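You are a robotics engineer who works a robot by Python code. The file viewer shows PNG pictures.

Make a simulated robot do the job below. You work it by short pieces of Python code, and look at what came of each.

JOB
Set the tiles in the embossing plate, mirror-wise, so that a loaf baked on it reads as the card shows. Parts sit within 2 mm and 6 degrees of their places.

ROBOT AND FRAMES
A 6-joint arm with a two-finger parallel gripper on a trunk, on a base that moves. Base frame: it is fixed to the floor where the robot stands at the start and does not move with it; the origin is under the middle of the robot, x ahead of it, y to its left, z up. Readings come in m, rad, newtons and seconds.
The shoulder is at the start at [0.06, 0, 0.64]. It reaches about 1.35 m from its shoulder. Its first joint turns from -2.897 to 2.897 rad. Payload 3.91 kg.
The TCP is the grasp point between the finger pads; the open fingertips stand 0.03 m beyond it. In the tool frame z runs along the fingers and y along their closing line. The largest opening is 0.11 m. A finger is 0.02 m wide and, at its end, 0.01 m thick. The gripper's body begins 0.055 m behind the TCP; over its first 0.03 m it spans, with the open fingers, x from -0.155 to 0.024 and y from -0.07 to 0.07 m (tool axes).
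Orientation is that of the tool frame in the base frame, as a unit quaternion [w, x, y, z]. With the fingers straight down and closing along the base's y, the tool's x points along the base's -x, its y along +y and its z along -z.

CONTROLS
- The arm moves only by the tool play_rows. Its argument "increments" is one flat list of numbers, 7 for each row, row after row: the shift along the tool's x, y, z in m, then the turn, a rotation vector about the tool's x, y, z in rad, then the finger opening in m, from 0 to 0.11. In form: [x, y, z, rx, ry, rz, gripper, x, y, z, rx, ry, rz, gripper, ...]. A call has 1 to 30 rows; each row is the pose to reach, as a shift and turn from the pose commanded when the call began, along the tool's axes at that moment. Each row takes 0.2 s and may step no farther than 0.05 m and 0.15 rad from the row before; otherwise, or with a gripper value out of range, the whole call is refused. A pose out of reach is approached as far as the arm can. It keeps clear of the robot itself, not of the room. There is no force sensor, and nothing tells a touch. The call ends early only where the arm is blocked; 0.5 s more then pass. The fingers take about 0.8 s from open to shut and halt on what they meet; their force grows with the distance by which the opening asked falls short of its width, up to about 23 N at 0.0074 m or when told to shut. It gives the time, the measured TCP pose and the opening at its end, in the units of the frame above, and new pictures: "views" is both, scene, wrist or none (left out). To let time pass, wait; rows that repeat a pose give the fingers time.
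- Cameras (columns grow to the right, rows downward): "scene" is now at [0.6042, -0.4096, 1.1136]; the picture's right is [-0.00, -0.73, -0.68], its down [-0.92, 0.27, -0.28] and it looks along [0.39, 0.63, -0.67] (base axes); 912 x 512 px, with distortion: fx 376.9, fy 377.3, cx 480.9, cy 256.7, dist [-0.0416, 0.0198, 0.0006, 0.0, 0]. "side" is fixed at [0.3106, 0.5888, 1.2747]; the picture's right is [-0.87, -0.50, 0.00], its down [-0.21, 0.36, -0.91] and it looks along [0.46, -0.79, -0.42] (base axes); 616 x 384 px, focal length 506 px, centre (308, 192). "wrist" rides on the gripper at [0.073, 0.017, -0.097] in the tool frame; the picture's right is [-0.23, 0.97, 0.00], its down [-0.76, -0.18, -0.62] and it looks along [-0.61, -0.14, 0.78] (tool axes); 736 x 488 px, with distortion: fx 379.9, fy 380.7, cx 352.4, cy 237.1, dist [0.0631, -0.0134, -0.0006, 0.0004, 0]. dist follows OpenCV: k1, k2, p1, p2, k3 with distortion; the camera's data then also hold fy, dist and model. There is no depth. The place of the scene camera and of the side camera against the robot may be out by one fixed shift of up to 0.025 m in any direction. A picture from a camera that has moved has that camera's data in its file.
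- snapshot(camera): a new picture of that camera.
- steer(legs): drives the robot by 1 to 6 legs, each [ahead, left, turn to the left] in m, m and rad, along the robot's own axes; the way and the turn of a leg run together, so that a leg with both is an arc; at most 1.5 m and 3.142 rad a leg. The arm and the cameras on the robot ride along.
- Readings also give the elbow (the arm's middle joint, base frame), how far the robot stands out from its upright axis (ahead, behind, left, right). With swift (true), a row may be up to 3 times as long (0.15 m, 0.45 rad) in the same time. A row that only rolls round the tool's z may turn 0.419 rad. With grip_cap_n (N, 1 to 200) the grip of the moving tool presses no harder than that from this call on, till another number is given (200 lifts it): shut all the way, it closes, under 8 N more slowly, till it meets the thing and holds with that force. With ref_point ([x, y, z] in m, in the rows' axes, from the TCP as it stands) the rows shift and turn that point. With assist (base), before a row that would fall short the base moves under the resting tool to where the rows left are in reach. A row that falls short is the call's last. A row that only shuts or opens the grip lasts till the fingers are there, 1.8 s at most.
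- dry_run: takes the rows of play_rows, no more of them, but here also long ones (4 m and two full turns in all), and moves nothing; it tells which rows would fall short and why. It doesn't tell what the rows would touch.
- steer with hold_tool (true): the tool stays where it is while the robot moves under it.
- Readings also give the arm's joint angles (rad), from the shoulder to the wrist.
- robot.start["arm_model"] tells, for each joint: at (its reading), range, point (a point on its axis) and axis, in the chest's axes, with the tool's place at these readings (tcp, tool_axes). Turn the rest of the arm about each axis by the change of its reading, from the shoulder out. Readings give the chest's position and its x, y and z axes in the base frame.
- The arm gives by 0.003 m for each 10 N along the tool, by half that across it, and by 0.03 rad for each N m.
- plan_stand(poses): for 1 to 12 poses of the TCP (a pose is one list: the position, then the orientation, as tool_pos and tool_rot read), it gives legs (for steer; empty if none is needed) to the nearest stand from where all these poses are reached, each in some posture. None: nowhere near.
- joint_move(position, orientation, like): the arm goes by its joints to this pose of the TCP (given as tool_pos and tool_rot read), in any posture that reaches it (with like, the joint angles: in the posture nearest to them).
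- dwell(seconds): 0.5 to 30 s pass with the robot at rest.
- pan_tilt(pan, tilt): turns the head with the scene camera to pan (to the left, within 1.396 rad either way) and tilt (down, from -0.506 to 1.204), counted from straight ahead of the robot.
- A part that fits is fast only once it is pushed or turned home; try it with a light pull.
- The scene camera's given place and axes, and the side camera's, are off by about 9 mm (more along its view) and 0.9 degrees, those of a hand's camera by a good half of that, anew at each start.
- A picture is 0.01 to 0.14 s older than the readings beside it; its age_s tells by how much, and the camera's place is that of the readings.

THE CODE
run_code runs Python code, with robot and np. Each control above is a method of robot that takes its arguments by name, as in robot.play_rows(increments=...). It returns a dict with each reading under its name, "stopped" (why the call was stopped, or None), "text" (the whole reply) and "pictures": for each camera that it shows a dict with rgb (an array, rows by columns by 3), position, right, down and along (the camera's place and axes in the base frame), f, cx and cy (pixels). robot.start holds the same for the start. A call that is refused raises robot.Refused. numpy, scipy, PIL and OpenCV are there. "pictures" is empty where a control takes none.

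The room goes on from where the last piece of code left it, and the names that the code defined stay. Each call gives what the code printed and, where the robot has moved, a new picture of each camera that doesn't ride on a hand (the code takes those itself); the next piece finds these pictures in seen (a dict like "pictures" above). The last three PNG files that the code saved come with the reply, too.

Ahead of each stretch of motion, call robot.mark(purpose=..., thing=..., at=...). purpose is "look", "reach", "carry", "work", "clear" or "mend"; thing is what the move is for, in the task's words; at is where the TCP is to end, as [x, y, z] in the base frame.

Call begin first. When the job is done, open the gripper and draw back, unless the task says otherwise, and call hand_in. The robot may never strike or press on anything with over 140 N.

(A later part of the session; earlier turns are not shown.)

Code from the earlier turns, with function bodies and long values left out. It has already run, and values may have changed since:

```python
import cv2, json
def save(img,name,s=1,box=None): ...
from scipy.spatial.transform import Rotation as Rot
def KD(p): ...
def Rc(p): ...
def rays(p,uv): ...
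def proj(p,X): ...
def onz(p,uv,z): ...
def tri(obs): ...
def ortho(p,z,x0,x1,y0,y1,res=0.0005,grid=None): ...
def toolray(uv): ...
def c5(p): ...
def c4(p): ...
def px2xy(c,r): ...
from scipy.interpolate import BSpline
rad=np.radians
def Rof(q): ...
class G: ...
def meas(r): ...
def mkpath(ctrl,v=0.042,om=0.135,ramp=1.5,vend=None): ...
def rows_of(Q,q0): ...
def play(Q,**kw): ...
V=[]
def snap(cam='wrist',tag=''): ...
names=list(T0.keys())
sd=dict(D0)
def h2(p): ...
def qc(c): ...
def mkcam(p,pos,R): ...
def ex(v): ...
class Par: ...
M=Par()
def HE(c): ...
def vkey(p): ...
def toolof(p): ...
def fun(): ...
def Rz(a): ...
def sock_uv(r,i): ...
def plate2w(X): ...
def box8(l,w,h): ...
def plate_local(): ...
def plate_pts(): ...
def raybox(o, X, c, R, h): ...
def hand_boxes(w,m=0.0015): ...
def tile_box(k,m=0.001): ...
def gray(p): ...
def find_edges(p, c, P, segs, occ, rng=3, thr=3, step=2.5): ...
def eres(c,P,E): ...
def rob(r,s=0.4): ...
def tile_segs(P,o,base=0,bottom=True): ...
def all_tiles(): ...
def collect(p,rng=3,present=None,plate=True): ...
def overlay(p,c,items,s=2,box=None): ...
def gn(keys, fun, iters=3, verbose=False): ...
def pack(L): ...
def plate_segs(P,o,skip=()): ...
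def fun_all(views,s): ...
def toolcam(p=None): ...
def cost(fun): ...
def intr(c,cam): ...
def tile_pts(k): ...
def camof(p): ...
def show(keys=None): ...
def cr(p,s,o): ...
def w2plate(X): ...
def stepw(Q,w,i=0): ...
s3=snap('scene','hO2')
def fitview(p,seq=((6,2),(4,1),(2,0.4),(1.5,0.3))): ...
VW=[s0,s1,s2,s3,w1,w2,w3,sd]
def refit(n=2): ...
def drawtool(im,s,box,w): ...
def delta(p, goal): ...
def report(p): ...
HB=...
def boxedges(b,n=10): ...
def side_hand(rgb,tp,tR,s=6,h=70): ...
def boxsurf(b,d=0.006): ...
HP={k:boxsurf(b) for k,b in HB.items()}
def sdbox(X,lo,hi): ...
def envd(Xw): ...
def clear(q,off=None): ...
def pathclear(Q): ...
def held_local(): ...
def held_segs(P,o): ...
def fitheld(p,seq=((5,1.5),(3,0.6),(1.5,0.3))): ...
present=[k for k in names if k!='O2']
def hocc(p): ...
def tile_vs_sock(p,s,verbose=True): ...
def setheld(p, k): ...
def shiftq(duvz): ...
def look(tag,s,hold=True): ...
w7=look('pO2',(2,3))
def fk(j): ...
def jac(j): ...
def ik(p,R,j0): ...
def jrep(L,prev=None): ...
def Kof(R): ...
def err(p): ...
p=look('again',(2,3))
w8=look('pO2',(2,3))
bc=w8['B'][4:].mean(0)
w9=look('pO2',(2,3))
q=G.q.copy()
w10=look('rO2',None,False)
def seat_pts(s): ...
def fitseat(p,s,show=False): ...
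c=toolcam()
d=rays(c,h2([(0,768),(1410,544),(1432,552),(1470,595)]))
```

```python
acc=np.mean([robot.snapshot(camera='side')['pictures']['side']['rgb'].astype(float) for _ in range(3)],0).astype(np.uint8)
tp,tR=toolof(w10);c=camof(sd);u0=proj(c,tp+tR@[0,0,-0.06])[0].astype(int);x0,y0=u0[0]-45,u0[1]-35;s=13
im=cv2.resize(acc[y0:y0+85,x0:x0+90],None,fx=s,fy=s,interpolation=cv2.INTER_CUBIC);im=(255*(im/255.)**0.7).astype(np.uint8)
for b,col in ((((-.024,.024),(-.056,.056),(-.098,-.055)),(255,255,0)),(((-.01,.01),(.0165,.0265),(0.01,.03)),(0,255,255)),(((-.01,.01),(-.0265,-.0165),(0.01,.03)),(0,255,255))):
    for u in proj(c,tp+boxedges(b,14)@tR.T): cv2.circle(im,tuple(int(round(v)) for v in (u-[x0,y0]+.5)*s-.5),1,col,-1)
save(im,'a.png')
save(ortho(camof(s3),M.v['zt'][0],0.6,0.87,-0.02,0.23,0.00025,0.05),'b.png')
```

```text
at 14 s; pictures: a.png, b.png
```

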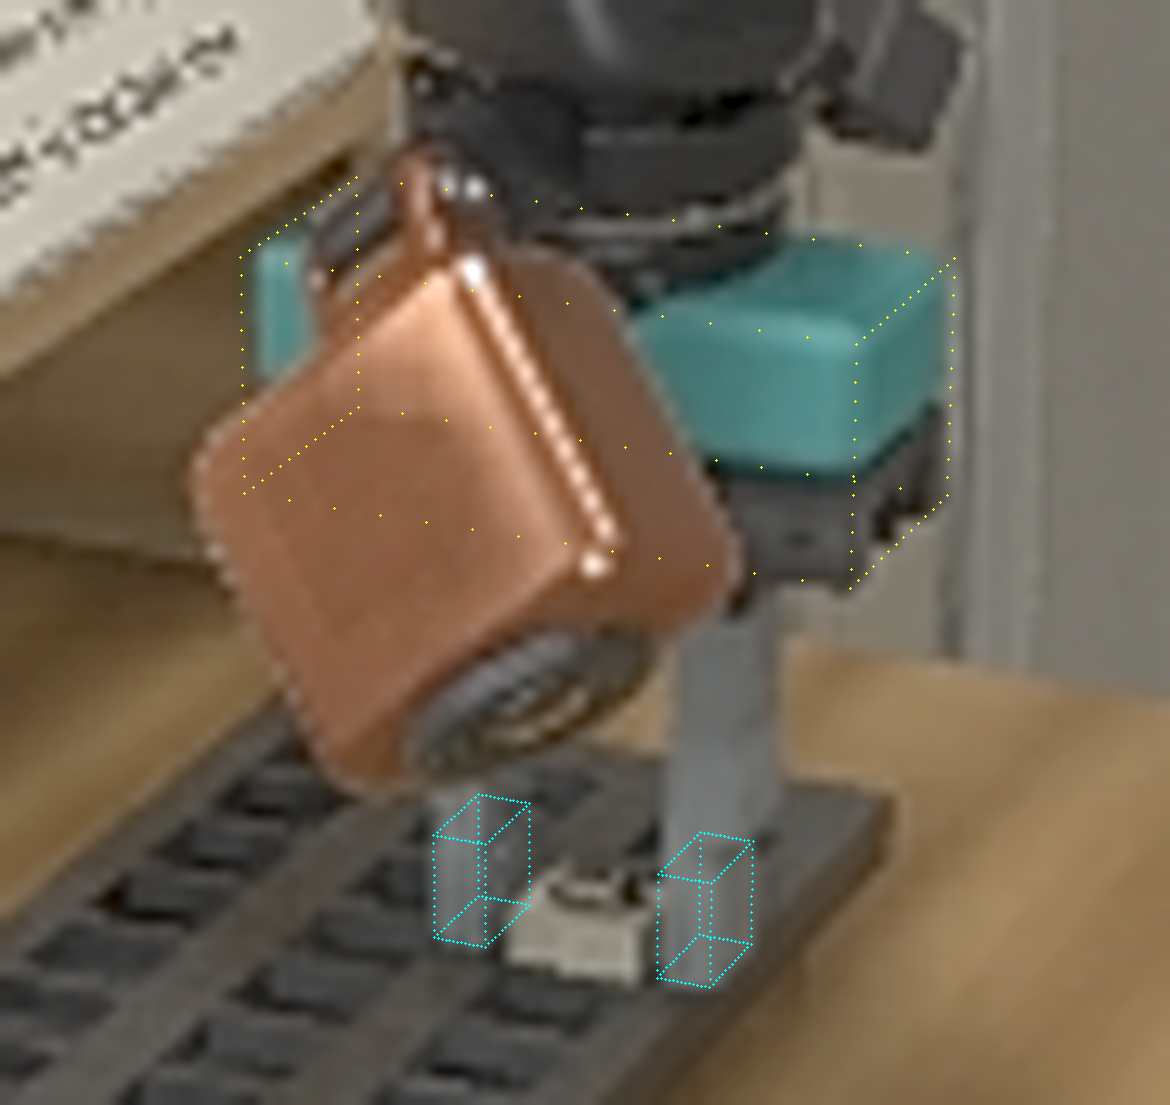

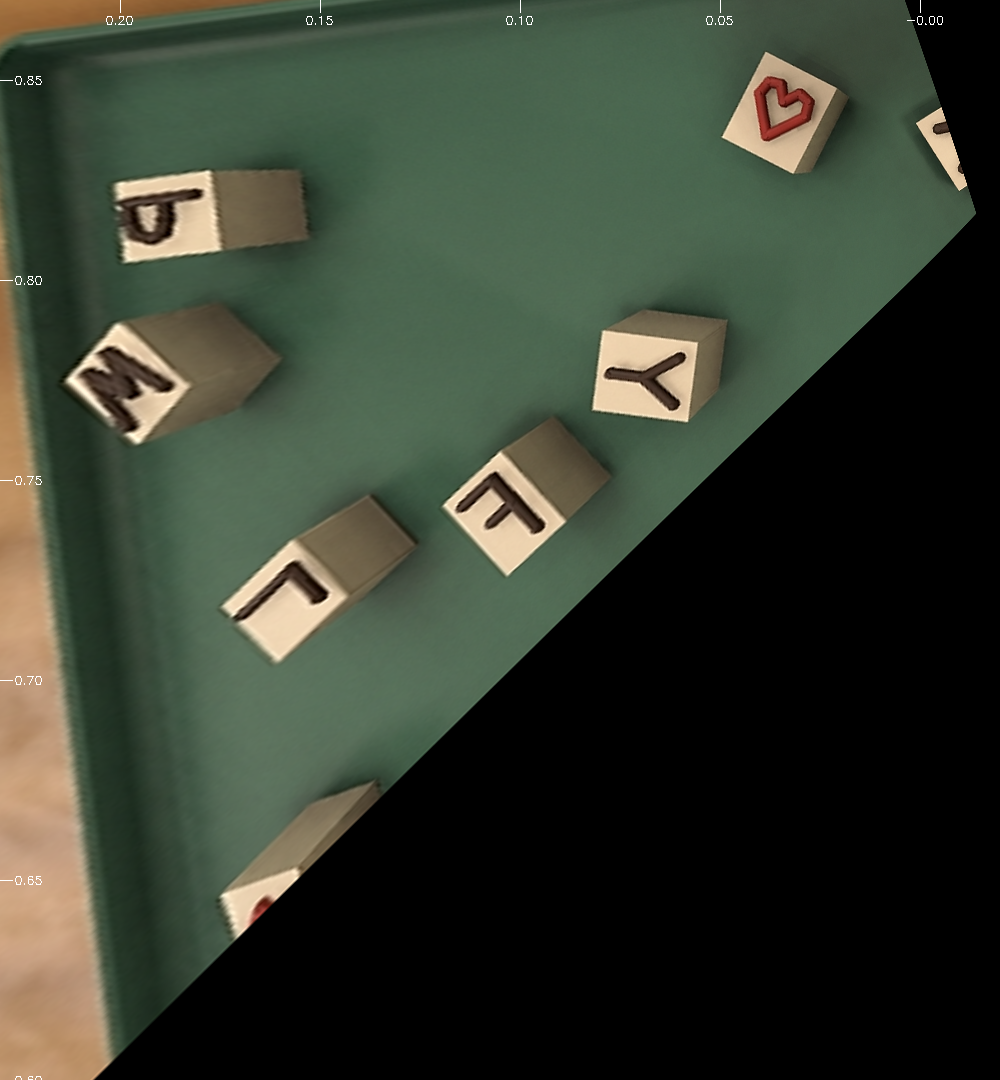

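```python
HB['body']=((-0.024,0.024),(-0.056,0.056),(-0.10,-0.055));HP['body']=boxsurf(HB['body'],0.003)
M.v['pdim'][6]=0.0062
def leanv(psi,th,ph=0.):
    # th: top of the hand toward tool +y ; ph: top of the hand toward tool -x
    R=ex(np.array([-np.cos(psi),-np.sin(psi),0])*th+np.array([-np.sin(psi),np.cos(psi),0])*ph);return Rot.from_matrix(R).as_rotvec()[:2]
def held_nom(th,depth=0.0075,dl=0.003):
    if abs(th)<1e-6: return np.array([0,0,0.03-depth])
    a=abs(th);dn=0.024*np.tan(a)+dl/np.cos(a);w=0.024*np.cos(a)+dn*np.sin(a)
    return np.array([0,np.sign(th)*(-w/2+0.012*np.cos(a)),0.03-dl-0.012*np.sin(a)])
def pose_for(top,psi,th,ph,hl,w):
    q=np.r_[0,0,0,psi,leanv(psi,th,ph),w];q[:3]=np.array(top)-Rof(q)@hl;return q
def fingerpts(w):
    return np.vstack([boxsurf(((-.01,.01),tuple(sorted((s*w/2,s*(w/2+t)))),zz),0.002) for s in (1,-1) for t,zz in ((0.01,(0.01,0.03)),(0.016,(-0.01,0.011)))])
def trayclear(q,k):
    X=q[:3]+fingerpts(q[6])@Rof(q).T;out=[]
    for o in present:
        if o==k: continue
        c,R,h=tile_box(o,0);out.append((round(float(sdbox((X-c)@R,-h,h).min())*1e3,1),o))
    return min(out) if out else (99,'')
def ttop(k): return np.r_[M.v['t'+k][:2],M.v['zt'][0]]
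Z3=np.zeros(3);PSI=M.v['plate'][3]+np.pi/2
for th in (14,15,16,17):
    t_=rad(th);print(th,[clear(pose_for(plate2w(sock_uv(0,i)+[0,0,0.016-z]),PSI,t_,0,held_nom(t_),0.03),Z3) for i in (0,6) for z in (-0.012,0,0.003)])
print('row2 P,Q',[clear(pose_for(plate2w(sock_uv(1,i)+[0,0,0.01]),ps,0,0,held_nom(0),0.03),Z3) for i in (0,6) for ps in (PSI,PSI-np.pi)])
def wrap(a): return (a+np.pi)%(2*np.pi)-np.pi
for k in present:
    if k in 'UKP': continue
    out=[]
    for flip in (0,1):
        psi=wrap(M.v['t'+k][2]+np.pi/2+flip*np.pi)
        for th in (0,rad(16)):
            q=pose_for(ttop(k),psi,th,0,held_nom(th),0.036);out.append((round(np.degrees(psi)),round(np.degrees(th)),clear(q,Z3)[0],trayclear(q,k)))
    print(k,out)
```

```text
14 [(2.2, 'body'), (-1.7, 'body'), (-1.1, 'body'), (2.2, 'body'), (-1.7, 'body'), (-1.1, 'body')]
15 [(3.8, 'body'), (-0.1, 'body'), (0.5, 'body'), (3.8, 'body'), (-0.1, 'body'), (0.5, 'body')]
16 [(5.4, 'body'), (1.5, 'body'), (2.0, 'body'), (5.4, 'body'), (1.5, 'body'), (2.0, 'body')]
17 [(7.0, 'body'), (2.3, 'body'), (3.1, 'body'), (7.0, 'body'), (2.3, 'body'), (3.1, 'body')]
row2 P,Q [(15.0, 'body'), (3.3, 'scam'), (15.0, 'body'), (3.3, 'scam')]
E1 [(144, 0, -31.5, (25.8, 'O1')), (144, 16, -15.4, (25.8, 'O1')), (-36, 0, -49.8, (25.8, 'O1')), (-36, 16, -49.9, (25.8, 'O1'))]
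O1 [(116, 0, -0.7, (24.1, 'A1')), (116, 16, 23.9, (17.7, 'A1')), (-64, 0, -38.9, (24.1, 'A1')), (-64, 16, -49.7, (26.9, 'E1'))]
A1 [(152, 0, 39.2, (27.8, 'O1')), (152, 16, 57.3, (30.8, 'O1')), (-28, 0, -32.3, (27.8, 'O1')), (-28, 16, -47.8, (22.4, 'O1'))]
N [(76, 0, 129.0, (5.1, 'wh1')), (76, 16, 152.7, (2.4, 'wh1')), (-104, 0, 119.7, (5.1, 'wh1')), (-104, 16, 84.7, (5.9, 'wh1'))]
wh1 [(-17, 0, 56.5, (6.9, 'wh2')), (-17, 16, 45.4, (7.7, 'wh2')), (163, 0, 134.0, (6.9, 'wh2')), (163, 16, 147.2, (2.4, 'wh2'))]
wh2 [(-156, 0, 142.0, (11.5, 'wh1')), (-156, 16, 132.0, (11.9, 'wh1')), (24, 0, 98.6, (11.5, 'wh1')), (24, 16, 107.7, (10.5, 'wh1'))]
st1 [(-8, 0, 108.5, (22.2, 'wh2')), (-8, 16, 107.9, (24.2, 'wh2')), (172, 0, 176.3, (22.2, 'wh2')), (172, 16, 184.8, (16.9, 'wh2'))]
st2 [(94, 0, 51.7, (6.3, 'A2')), (94, 16, 77.4, (7.0, 'A2')), (-86, 0, 43.2, (6.3, 'A2')), (-86, 16, 10.0, (4.0, 'A2'))]
A2 [(33, 0, 23.8, (13.5, 'he1')), (33, 16, 41.2, (9.0, 'he1')), (-147, 0, 23.8, (13.5, 'he1')), (-147, 16, -1.7, (13.9, 'he1'))]
he1 [(63, 0, 45.4, (22.1, 'A2')), (63, 16, 69.5, (21.9, 'A2')), (-117, 0, 45.4, (22.1, 'A2')), (-117, 16, 19.4, (21.8, 'A2'))]
H1 [(-2, 0, 72.0, (6.4, 'U')), (-2, 16, 90.9, (4.5, 'H2')), (178, 0, 108.3, (6.4, 'U')), (178, 16, 106.5, (2.4, 'U'))]
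T [(-43, 0, 83.4, (1.1, 'H1')), (-43, 16, 60.5, (-0.4, 'H1')), (137, 0, 167.8, (1.1, 'H1')), (137, 16, 192.1, (2.0, 'H1'))]
H2 [(62, 0, 193.2, (22.3, 'H1')), (62, 16, 218.4, (17.1, 'E2')), (-118, 0, 193.2, (22.3, 'H1')), (-118, 16, 160.0, (19.4, 'H1'))]
E2 [(126, 0, 222.5, (13.6, 'he2')), (126, 16, 240.9, (13.7, 'he2')), (-54, 0, 143.3, (13.6, 'he2')), (-54, 16, 134.5, (13.3, 'he2'))]
he2 [(-71, 0, 175.6, (21.9, 'E2')), (-71, 16, 153.5, (21.6, 'E2')), (109, 0, 260.1, (21.9, 'E2')), (109, 16, 283.7, (21.5, 'E2'))]
L [(-136, 0, 224.0, (15.8, 'F')), (-136, 16, 187.8, (7.8, 'F')), (44, 0, 224.0, (15.8, 'F')), (44, 16, 249.1, (17.6, 'F'))]
F [(133, 0, 124.8, (13.1, 'H2')), (133, 16, 132.8, (4.3, 'H2')), (-47, 0, 66.9, (13.1, 'H2')), (-47, 16, 66.9, (13.8, 'H2'))]
Y [(-7, 0, 82.8, (14.2, 'F')), (-7, 16, 106.2, (13.4, 'F')), (173, 0, 70.6, (14.2, 'F')), (173, 16, 50.4, (14.5, 'F'))]
W [(-42, 0, 134.0, (12.0, 'P')), (-42, 16, 149.5, (12.0, 'P')), (138, 0, 169.3, (12.0, 'P')), (138, 16, 163.4, (12.0, 'P'))]
at 14 s; pictures: none, as the robot has not moved
```

```python
def mkpath2(ctrl,v=0.046,om=0.142,v0=0.012,v1=0.005,k0=1.0,k1=0.75):
    C=np.array(ctrl,float);n=len(C);k=min(2,n-1)
    t=np.r_[np.zeros(k),np.linspace(0,1,n-k+1),np.ones(k)]
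    Q=BSpline(t,C,k)(np.linspace(0,1,1500));d=np.diff(Q,axis=0)
    ds=np.maximum(np.linalg.norm(d[:,:3],axis=1),np.linalg.norm(d[:,3:6],axis=1)*v/om)+1e-12
    s=np.cumsum(ds)-ds/2;vl=np.minimum(v,np.minimum(v0+k0*s,v1+k1*(ds.sum()-s)))
    T=np.r_[0,np.cumsum(ds/vl)];N=max(1,int(np.ceil(T[-1])))
    return np.array([np.interp(np.arange(1,N+1)*T[-1]/N,T,Q[:,i]) for i in range(7)]).T
def tipz(q): return (q[:3]+Rof(q)@[0,0,0.03])[2]
def transit(qe,H=0.04,back0=0.,back1=0.,up0=0.016,up1=0.014):
    q0=G.q.copy();un=np.r_[Rz(M.v['plate'][3])@[-1,0,0],0,0,0,0];ez=np.eye(7)[2]
    zt=M.v['zt'][0]+H
    a=q0+ez*up0;b=q0+ez*max(zt-tipz(q0),up0+0.008)+un*back0
    d=qe+ez*up1;c=qe+ez*max(zt-tipz(qe),up1+0.008)+un*back1
    return mkpath2([q0,a,b,c,d,qe])
def best_transit(qe,need=8,**kw):
    best=None
    for tot in (0,0.02,0.04,0.06,0.08,0.10,0.13,0.16):
        for b0,b1 in ((tot,0),(0,tot),(tot/2,tot/2)):
            Q=transit(qe,back0=b0,back1=b1,**kw)
            far=[q for q in np.vstack([Q,(Q[1:]+Q[:-1])/2]) if min(np.linalg.norm(q[:3]-G.q[:3]),np.linalg.norm(q[:3]-qe[:3]))>0.035]
            c=min(clear(q) for q in far)
            if best is None or c[0]>best[0][0]: best=(c,Q,b0,b1)
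            if tot==0: break
        if best[0][0]>=need: break
    print('transit rows',len(best[1]),'clear mid',best[0],'all',pathclear(best[1]),'back',best[2:]);return best[1]
G.off=np.array([-0.001,0.001,0.0025])
def reach(k,psi_deg,th=0.,ph=0.,depth=0.0075,wo=0.036,thing=None,hover=0.018):
    al=M.v['t'+k][2]+np.pi/2;psi=al+np.pi*np.round((rad(psi_deg)-al)/np.pi)
    hl=held_nom(th,depth,0.0027);G.job=dict(k=k,psi=psi,th=th,ph=ph,hl=hl,wo=wo,thing=thing)
    qg=pose_for(ttop(k),psi,th,ph,hl,wo);qe=qg.copy();qe[2]+=hover;qe[:3]-=G.off
    Q=best_transit(qe,need=12);Q=stepw(Q,wo,3)
    assert pathclear(Q)[0]>1.5
    robot.mark(purpose='reach',thing=thing,at=[float(a) for a in qg[:3]])
    play(Q);return trayview('h'+k)
def trayview(tag,show=True):
    k=G.job['k'];p=snap('wrist',tag+'_'+str(len(V)));p['tiles']=list(present);p['placed']=tuple(G.placed);key=vkey(p)
    for rng,s in ((7,2.5),(4,1.2),(2.5,0.5),(1.5,0.3)):
        collect(p,rng);seenk=sorted(set((p['Et'][:,0]//8).astype(int)))
        gn([key]+(['t'+names[i] for i in seenk] if rng<3 else []),lambda:fun_all([p],s),2) if False else gn([key],lambda:fun_all([p],s),2)
    report(p);p['d']=tile_in_tool(p,k)
    if show: save(overlay(p,camof(p),[(all_tiles(),p['Et']),(plate_pts(),p['Ep'])],2,(0,0,736,360)),'a.png')
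    return p
def tile_in_tool(p,k):
    # refit this tile alone in this picture
    c=camof(p);occ=hocc(p)+[tile_box(o) for o in p['tiles'] if o!=k];old=M.v['t'+k].copy();M.add('tmp',old,[.004,.004,.15])
    def P(): t=M.v['tmp'];return np.array([t[0],t[1],M.v['zt'][0]])+box8(*M.v['tdim'])@Rz(t[2]).T
    for rng,s in ((4,1.2),(2,0.5),(1.5,0.3)):
        E=find_edges(p,c,P(),tile_segs(P(),c['position']),occ,rng,thr=4,step=1.5);gn(['tmp'],lambda:pack([(eres(c,P(),E),s,1.)]),2)
    t=M.v['tmp'].copy();p['t']=t;tp,tR=toolof(p);d=tR.T@(np.r_[t[:2],M.v['zt'][0]]-tp)
    print(k,'moved vs map mm/deg',((t-old)*[1e3,1e3,57.3]).round(1),'top in tool',(d*1e3).round(2),'n',len(E),'res',np.median(abs(eres(c,P(),E))).round(2));return d
robot.mark(purpose='clear',thing='tile O',at=[float(a) for a in G.q[:3]+[0,0,0.03]])
TH=rad(17)
p=reach('H2',62,TH,thing='tile H')
```

```text
transit rows 14 clear mid (64.6, 'body') all (56.2, 'body') back (0, 0)
t=17.6 n=14 pos [0.6871 0.0811 0.8406] err mm [0.1 2.3 3.4] rot mrad [ 0.6  1.2 -0.7] w 0.0365 j7 -0.771 
hH2_17 true [0.6843 0.0817 0.8402] fit-cmd [-2.78  2.83  3.05] read-cmd [0.1 2.3 3.4] rot [ 2.   1.7 -2.5]
H2 moved vs map mm/deg [ 0.1 -0.  -0.1] top in tool [ 0.78  1.42 42.27] n 193 res 0.1
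at 18 s; pictures: scene, side, a.png
```

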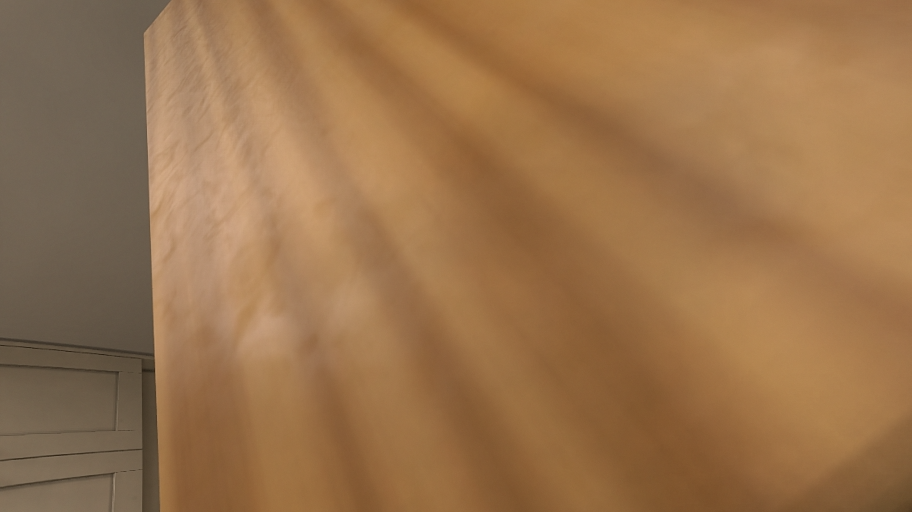

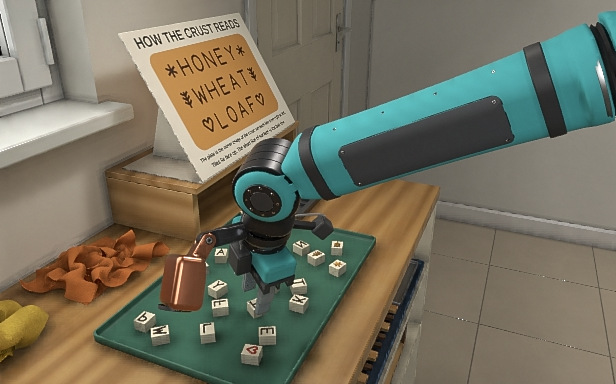

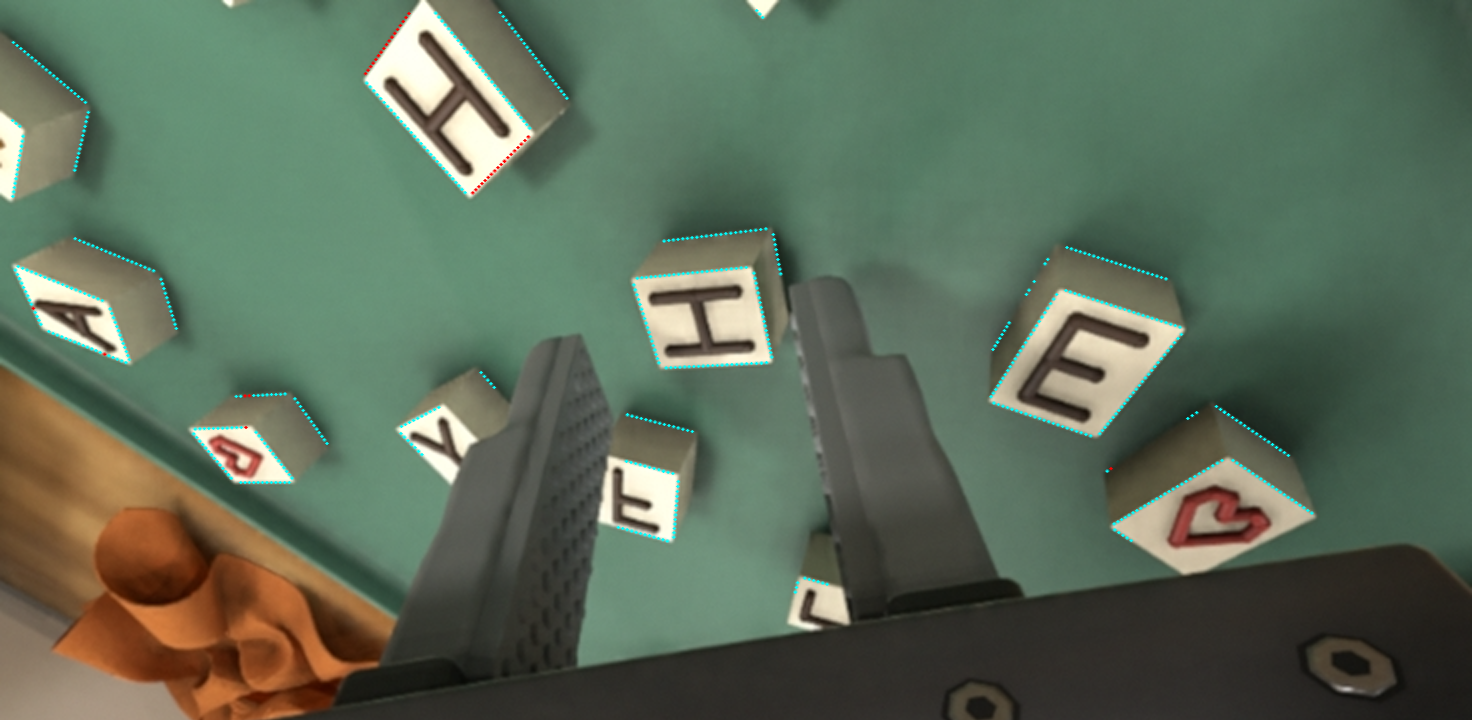

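```python
M.pr['pdim'][0][6]=0.006;M.pr['pdim'][1][6]=1e-5
VW.append(p);refit(1);show(['wrist','zt','tdim','plate','pdim']);report(p);tile_in_tool(p,'H2')
def descend(p,dz=0.001):
    J=G.job;tp,tR=toolof(p);t=p['t'];psi=t[2]+np.pi/2;psi+=np.pi*np.round((J['psi']-psi)/np.pi)
    qg=pose_for(np.r_[t[:2],M.v['zt'][0]],psi,J['th'],J['ph'],J['hl'],J['wo'])
    q=qg.copy();q[:3]-=tp-p['q'][:3];q[2]+=dz
    print('finger room',trayclear(qg,J['k']),'shelf',clear(qg,Z3))
    play(mkpath2([G.q,q],v0=0.008,v1=0.005))
    g=trayview('g'+J['k']);print('want',(J['hl']*1e3).round(2));return g
g=descend(p)
save(g['rgb'],'b.png',6,(250,110,450,270))
```

```text
[(0.14, 546, 826), (0.07, 623, 2), (0.08, 751, 0), (0.09, 656, 0), (0.13, 252, 687), (0.13, 516, 892), (0.13, 457, 609), (0.18, 455, 0), (0.12, 452, 371), (0.2, 0, 1003), (0.1, 762, 0)]
wrist [-0.0045  0.001   0.0057 -0.0028 -0.0062  0.0077] [0.0003 0.0003 0.0003 0.0013 0.0014 0.0019]
zt [0.8004] [0.0006]
tdim [0.024  0.02   0.0157] [0.0001 0.     0.0001]
plate [ 0.8733 -0.3222  0.7923  0.1295] [0.0006 0.0005 0.0006 0.0019]
pdim [0.0635 0.0992 0.0241 0.0202 0.0397 0.0248 0.006  0.0136] [0.0002 0.0002 0.0001 0.0001 0.0001 0.0001 0.     0.0001]
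hH2_17 true [0.6861 0.0801 0.8403] fit-cmd [-0.92  1.27  3.09] read-cmd [0.1 2.3 3.4] rot [ 0.8  1.4 -2.7]
H2 moved vs map mm/deg [ 0.  0. -0.] top in tool [ 1.24  1.56 41.24] n 193 res 0.07
finger room (16.4, 'E2') shelf (217.5, 'body')
t=18.6 n=2 pos [0.6872 0.0791 0.8224] err mm [-1.1  2.3  1.8] rot mrad [0.6 1.2 2.5] w 0.0365 j7 -0.77 
gH2_18 true [0.688  0.0769 0.8232] fit-cmd [-0.36  0.12  2.62] read-cmd [-1.1  2.3  1.8] rot [0.9 1.2 0.6]
H2 moved vs map mm/deg [-0.  -0.   0.1] top in tool [-0.73 -0.36 23.99] n 215 res 0.07
want [ 0.   -1.49 23.79]
at 19 s; pictures: scene, side, a.png, b.png
```

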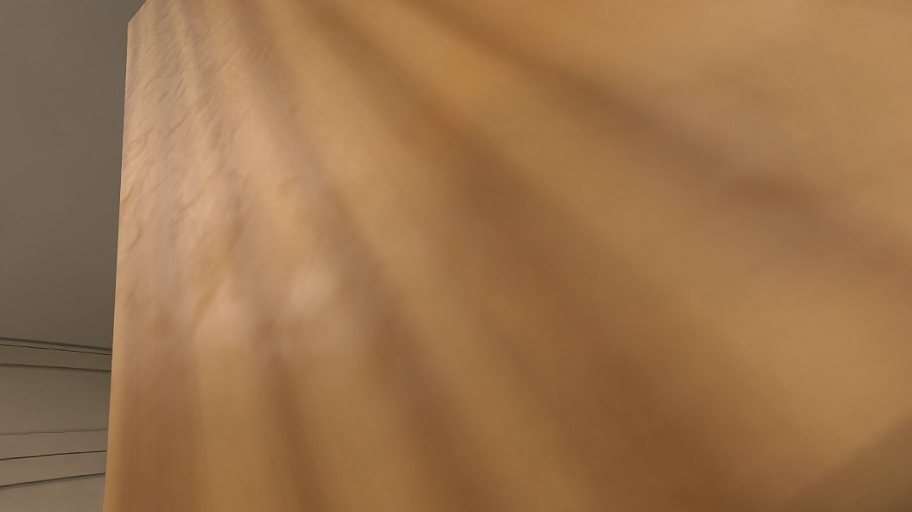

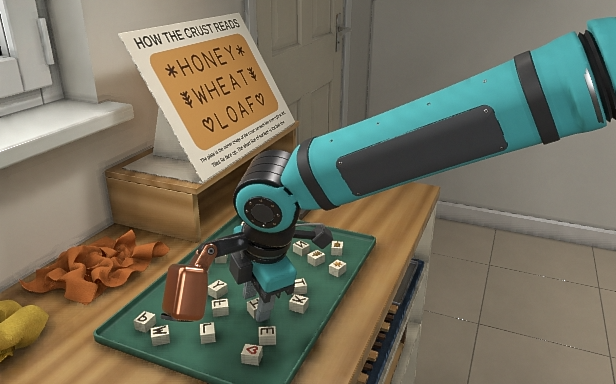

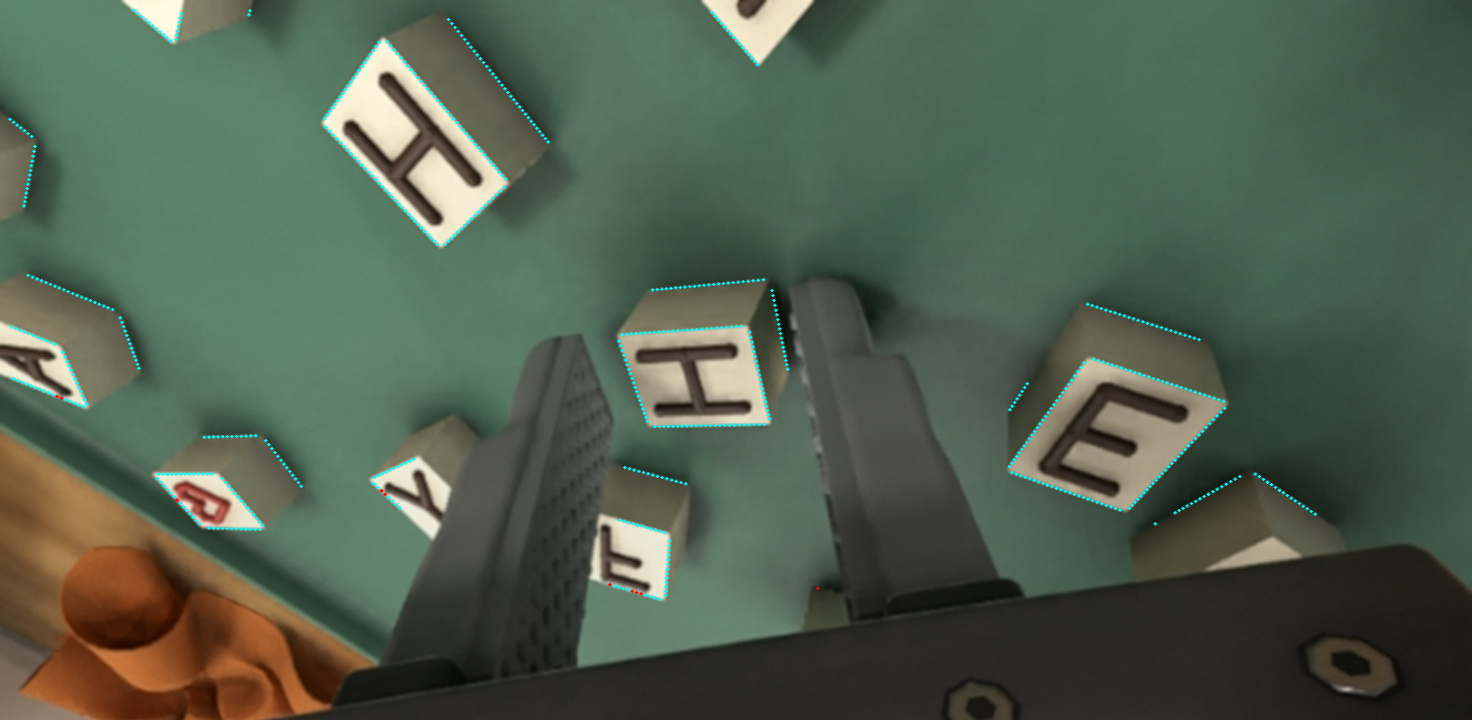

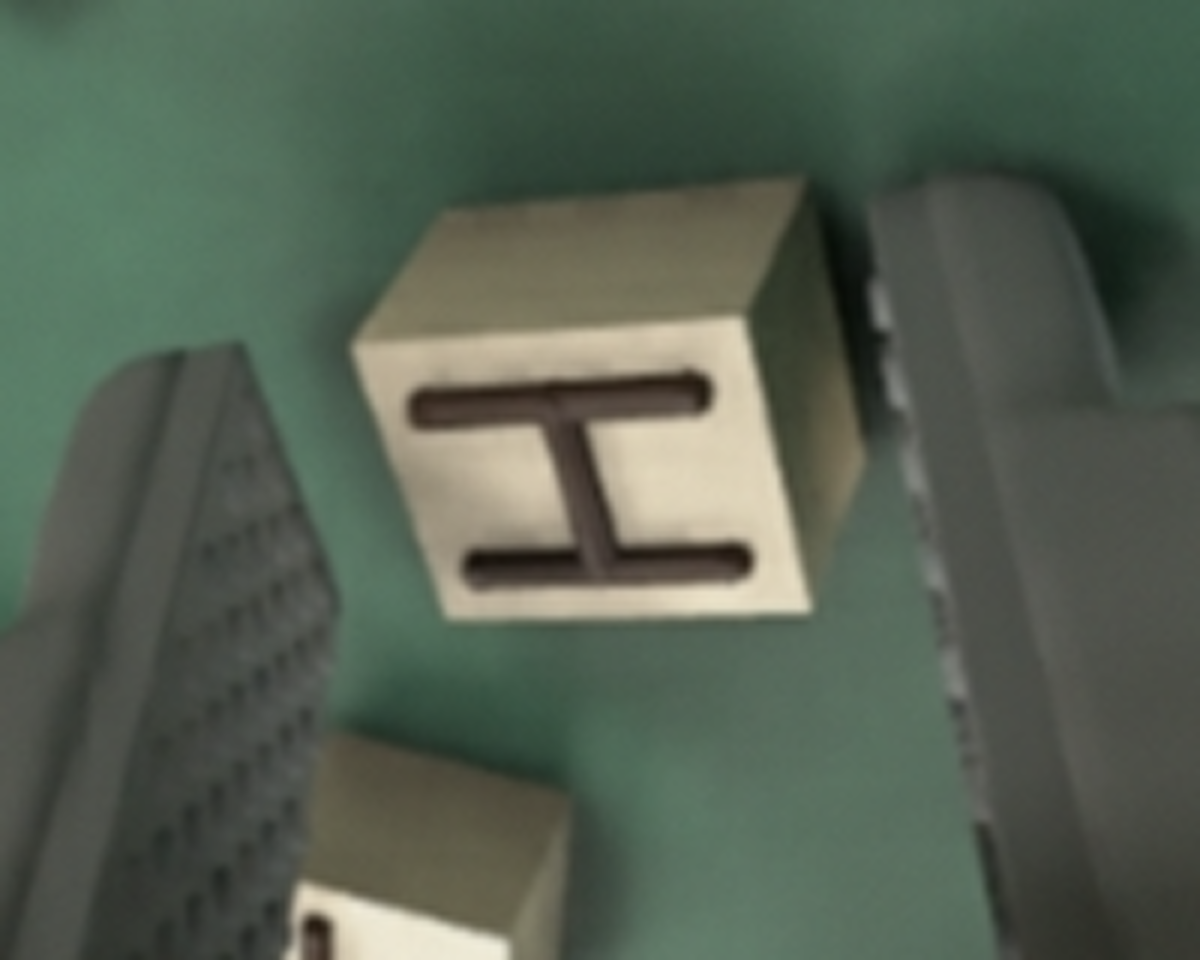

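```python
M.pr['pdim'][1][6]=0.002;M.pr['pdim'][0][4:6]=[0.04,0.025];M.pr['pdim'][1][4:6]=1e-5
VW.append(g);refit(2);show(['wrist','zt','tdim','plate','pdim']);report(g);g['d']=tile_in_tool(g,'H2')
def setheld(g):
    J=G.job;tp,tR=toolof(g);d=g['d'].copy();n=tR.T@[0,0,-1.];th=J['th']
    rx=-np.arctan2(n[1],n[2]);ry=np.arctan2(n[0],np.hypot(n[1],n[2]))
    dy=J['hl'][1]-d[1];d[1]+=dy;d[2]+=dy*np.tan(rx)
    M.add('held',[*d,rx,ry,0],[0.002,0.0008,0.00015 if th==0 else 0.0004,0.02 if th==0 else 0.15,0.01,0.012]);print('held prior',(M.v['held']*1e3).round(1))
def held_segs(P,o):
    ctr=P[:4].mean(0);S=[];lean=M.v['held'][3]<-0.12
    for i in range(4):
        j=(i+1)%4;mid=(P[i]+P[j])/2;nn=(mid-ctr)/np.linalg.norm(mid-ctr)
        if nn[1]>0.7 and not lean: continue
        S.append((i,j,-1,ctr))
        if nn[0]>0.7:
            cf=(P[i]+P[j]+P[4+i]+P[4+j])/4
            S+=[(4+i,4+j,0,mid),(i,4+i,0,cf),(j,4+j,0,cf)]
    return S
setheld(g)
q=G.q.copy();q[6]=0.018;r=play([q],grip_cap_n=4)
c_=snap('wrist','cH2');fitheld(c_,((7,2),(4,1),(2,0.5),(1.5,0.3)))
save(overlay(c_,toolcam(),[(held_local(),c_['Eh'])],8,(270,110,420,250)),'b.png')
```

```text
[(0.08, 549, 827), (0.07, 625, 2), (0.08, 752, 0), (0.11, 658, 0), (0.11, 248, 690), (0.09, 516, 888), (0.08, 456, 608), (0.18, 454, 0), (0.09, 449, 373), (0.12, 0, 1017), (0.1, 753, 0), (0.09, 745, 0)]
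wrist [-0.0044  0.0011  0.0055 -0.0026 -0.0059  0.008 ] [0.0002 0.0002 0.0003 0.0012 0.0012 0.0017]
zt [0.7994] [0.0005]
tdim [0.0241 0.0201 0.0159] [0. 0. 0.]
plate [ 0.8746 -0.323   0.7911  0.1296] [0.0005 0.0004 0.0005 0.0017]
pdim [0.064  0.1    0.0244 0.0204 0.04   0.025  0.0068 0.0138] [0.0001 0.0001 0.     0.     0.     0.     0.     0.0001]
gH2_18 true [0.6874 0.0785 0.8228] fit-cmd [-0.88  1.78  2.16] read-cmd [-1.1  2.3  1.8] rot [1.  1.3 1. ]
H2 moved vs map mm/deg [-0.  0.  0.] top in tool [-1.08 -0.45 24.58] n 215 res 0.08
held prior [  -1.1   -1.5   24.9 -295.1    0.3    0. ]
t=19.5 n=1 pos [0.6877 0.0794 0.8228] err mm [-0.6  2.6  2.2] rot mrad [0.6 1.2 2.5] w 0.0258 j7 -0.77 
held [  -0.6   -1.7   25.2 -303.2    1.3    1.4] sg [0.1 0.1 0.3 7.6 4.5 4.7] res 0.1 217
at 20 s; pictures: scene, side, b.png
```

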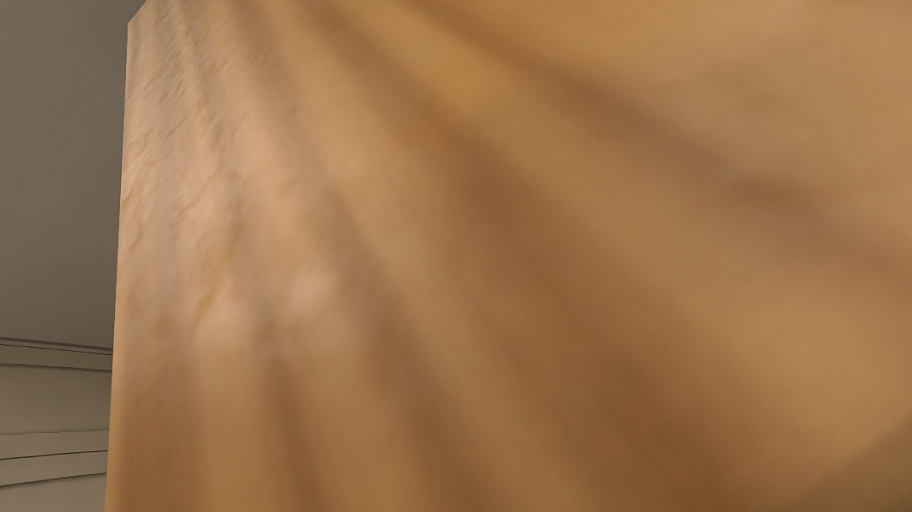

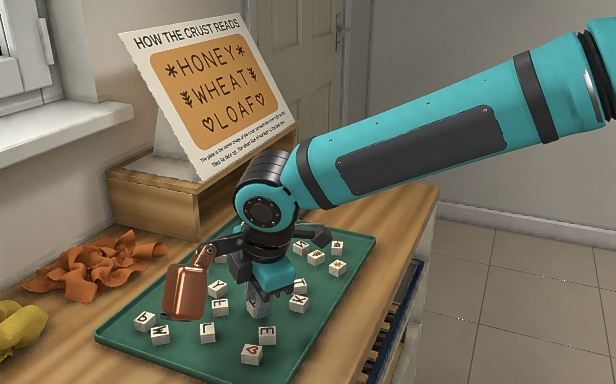

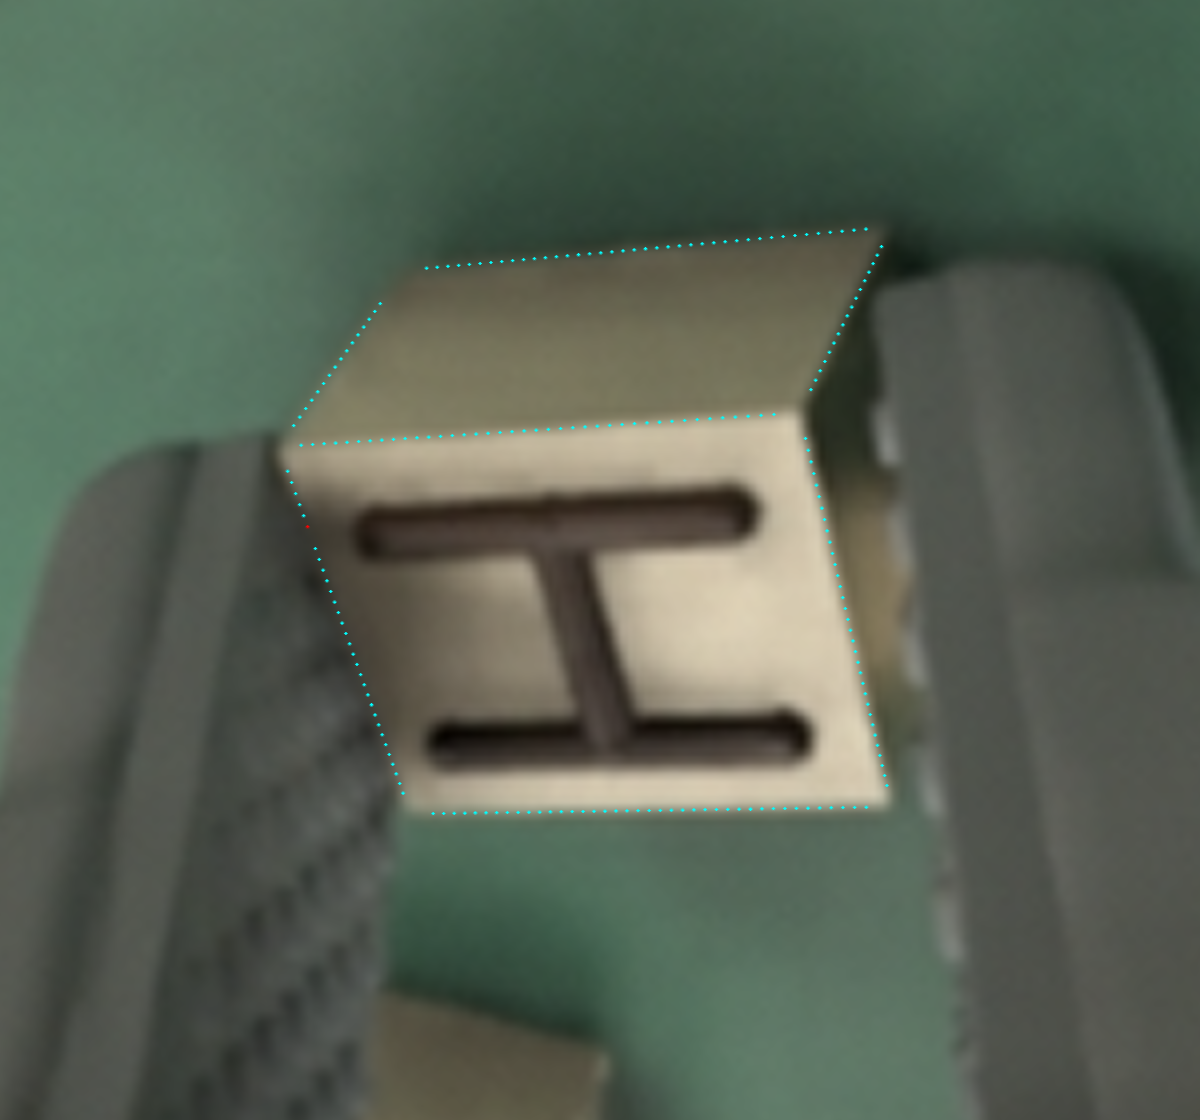

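```python
present.remove('H2')
def place_pose(s,zb,psi):
    # tool pose that holds the tile level with its bottom zb over the plate
    J=G.job;h=M.v['held'];q=np.r_[0,0,0,psi,leanv(psi,J['th'],J['ph']),G.q[6]]
    bc=held_local()[4:].mean(0);q[:3]=plate2w(sock_uv(*s)+[0,0,zb])-Rof(q)@bc;return q
PSI=M.v['plate'][3]+np.pi/2
robot.mark(purpose='carry',thing='tile H',at=[float(a) for a in place_pose((0,5),-0.003,PSI)[:3]])
q=G.q.copy();q[2]+=0.018;r=play(mkpath2([G.q,q],v1=0.01))
M.pr['held'][0][:]=M.v['held']
c2=snap('wrist','lH2');fitheld(c2,((5,2),(3,1),(2,0.5),(1.5,0.3)))
save(overlay(c2,toolcam(),[(held_local(),c2['Eh'])],8,(270,110,420,250)),'b.png')
```

```text
t=20.6 n=2 pos [0.6871 0.0766 0.841 ] err mm [-1.2 -0.2  2.4] rot mrad [0.6 1.2 2.5] w 0.0258 j7 -0.782 
held [  -0.7   -1.7   25.3 -298.     2.3    2.6] sg [0.1 0.1 0.3 7.4 4.5 4.7] res 0.09 217
at 21 s; pictures: scene, side, b.png
```

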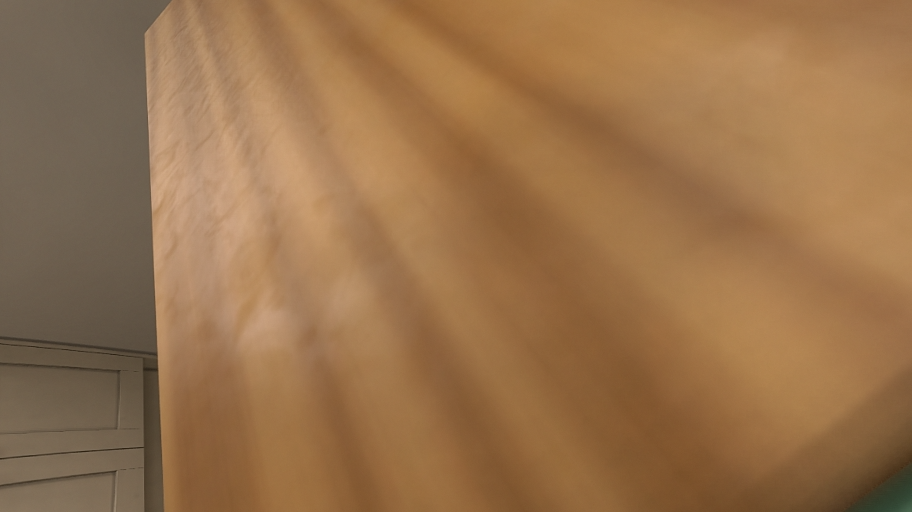

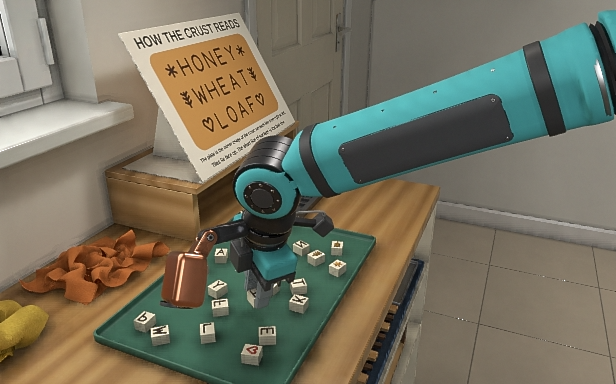

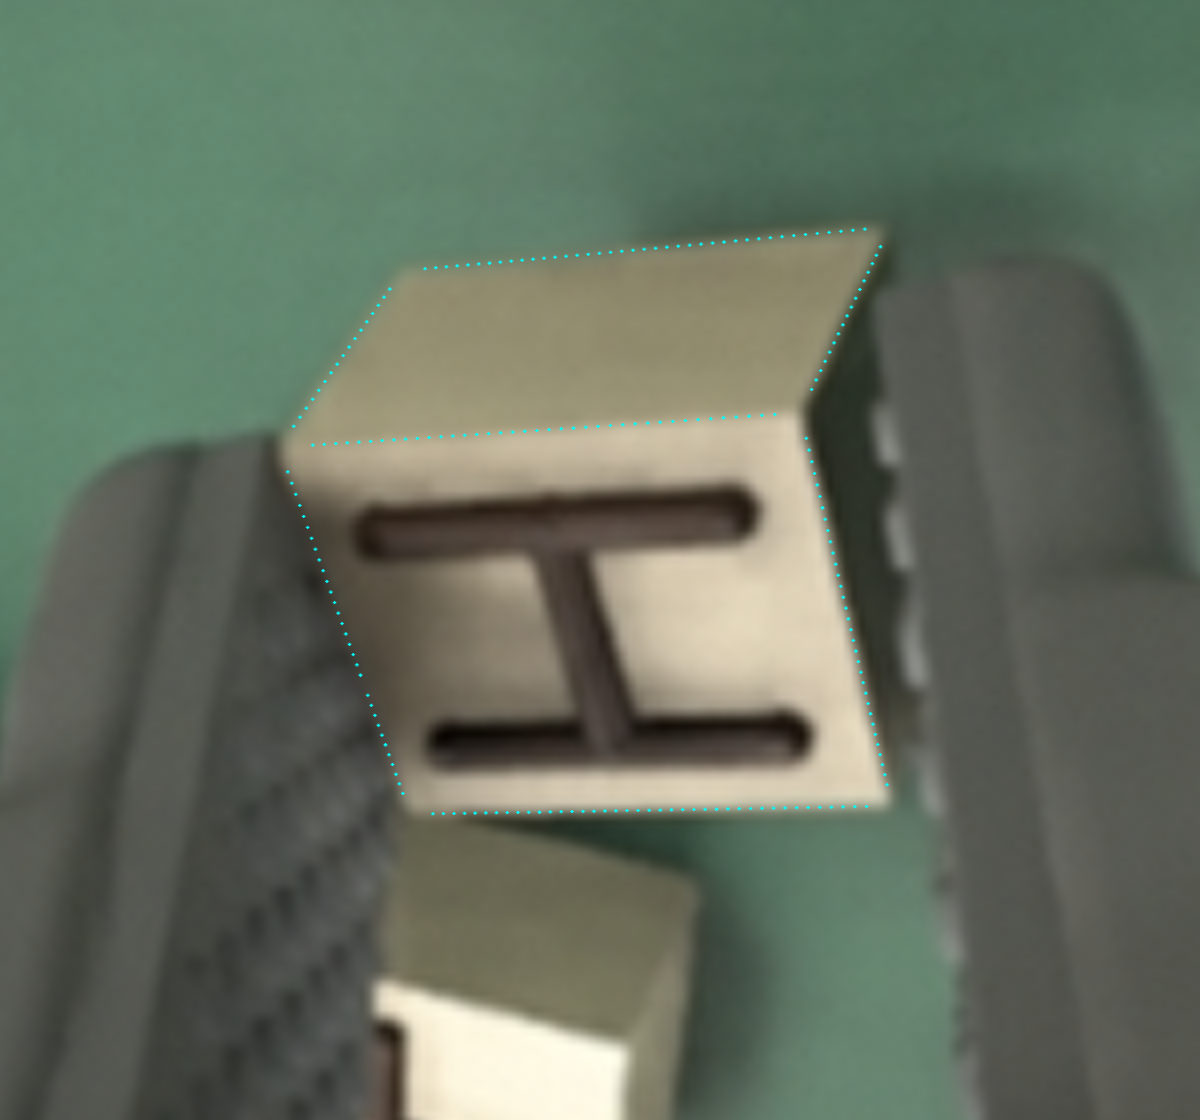

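```python
def carry(s,psi,zb=0.004,off=(-0.0006,0.0008,0.0028),mark=True,**kw):
    G.job['s']=s;G.job['psip']=psi;G.off=np.array(off)
    qe=place_pose(s,zb,psi);qe[:3]-=G.off
    Q=best_transit(qe,need=10,**kw);assert pathclear(Q)[0]>1.5
    if mark: robot.mark(purpose='carry',thing=G.job['thing'],at=[float(a) for a in place_pose(s,-0.004,psi)[:3]])
    play(Q);return look('p'+G.job['k']+'_',s)
def pic(p,name='b.png'):
    im=overlay(p,camof(p),[(plate_pts(),p['Ep'])],2,(0,0,736,360))
    z=overlay(p,toolcam(),[(held_local(),p['Eh'])],5,(280,105,420,249)) if 'Eh' in p else cv2.resize(p['rgb'][105:249,280:420],None,fx=5,fy=5,interpolation=cv2.INTER_CUBIC)
    save((255*(np.hstack([im[:,:1100],z])/255.)**0.75).astype(np.uint8),name)
p=carry((0,5),PSI,0.005,mark=False,up0=0.004);pic(p);print(clear(p['q'],toolof(p)[0]-p['q'][:3]))
fitseat(p,(2,3))
```

```text
transit rows 15 clear mid (25.9, 'body') all (4.8, 'body') back (0, 0)
t=24.7 n=15 pos [ 0.9136 -0.3697  0.8341] err mm [1.1 0.3 1.2] rot mrad [-2.7  2.1 -6.9] w 0.0258 j7 -2.206 
held [  -0.6   -1.8   25.4 -299.4   -0.2    4.4] sg [0.2 0.1 0.3 8.2 5.9 5.3] res 0.08 157
pH2_21 true [ 0.9132 -0.3698  0.8339] fit-cmd [0.64 0.27 0.97] read-cmd [1.1 0.3 1.2] rot [-1.2  2.1 -6.7]
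tile bottom centre - socket (u,v,z mm) [ 1.13 -0.75  3.16] yaw,pitch(far up),roll [-0.64 -0.28 -0.01]
(2.9, 'body')
seat (2, 3) uvz mm [ 0.32 -0.12  1.23] deg [ 1.1 -0.8 -0.7] sg [0.2 0.5 1.1] 87
at 25 s; pictures: scene, side, b.png
```

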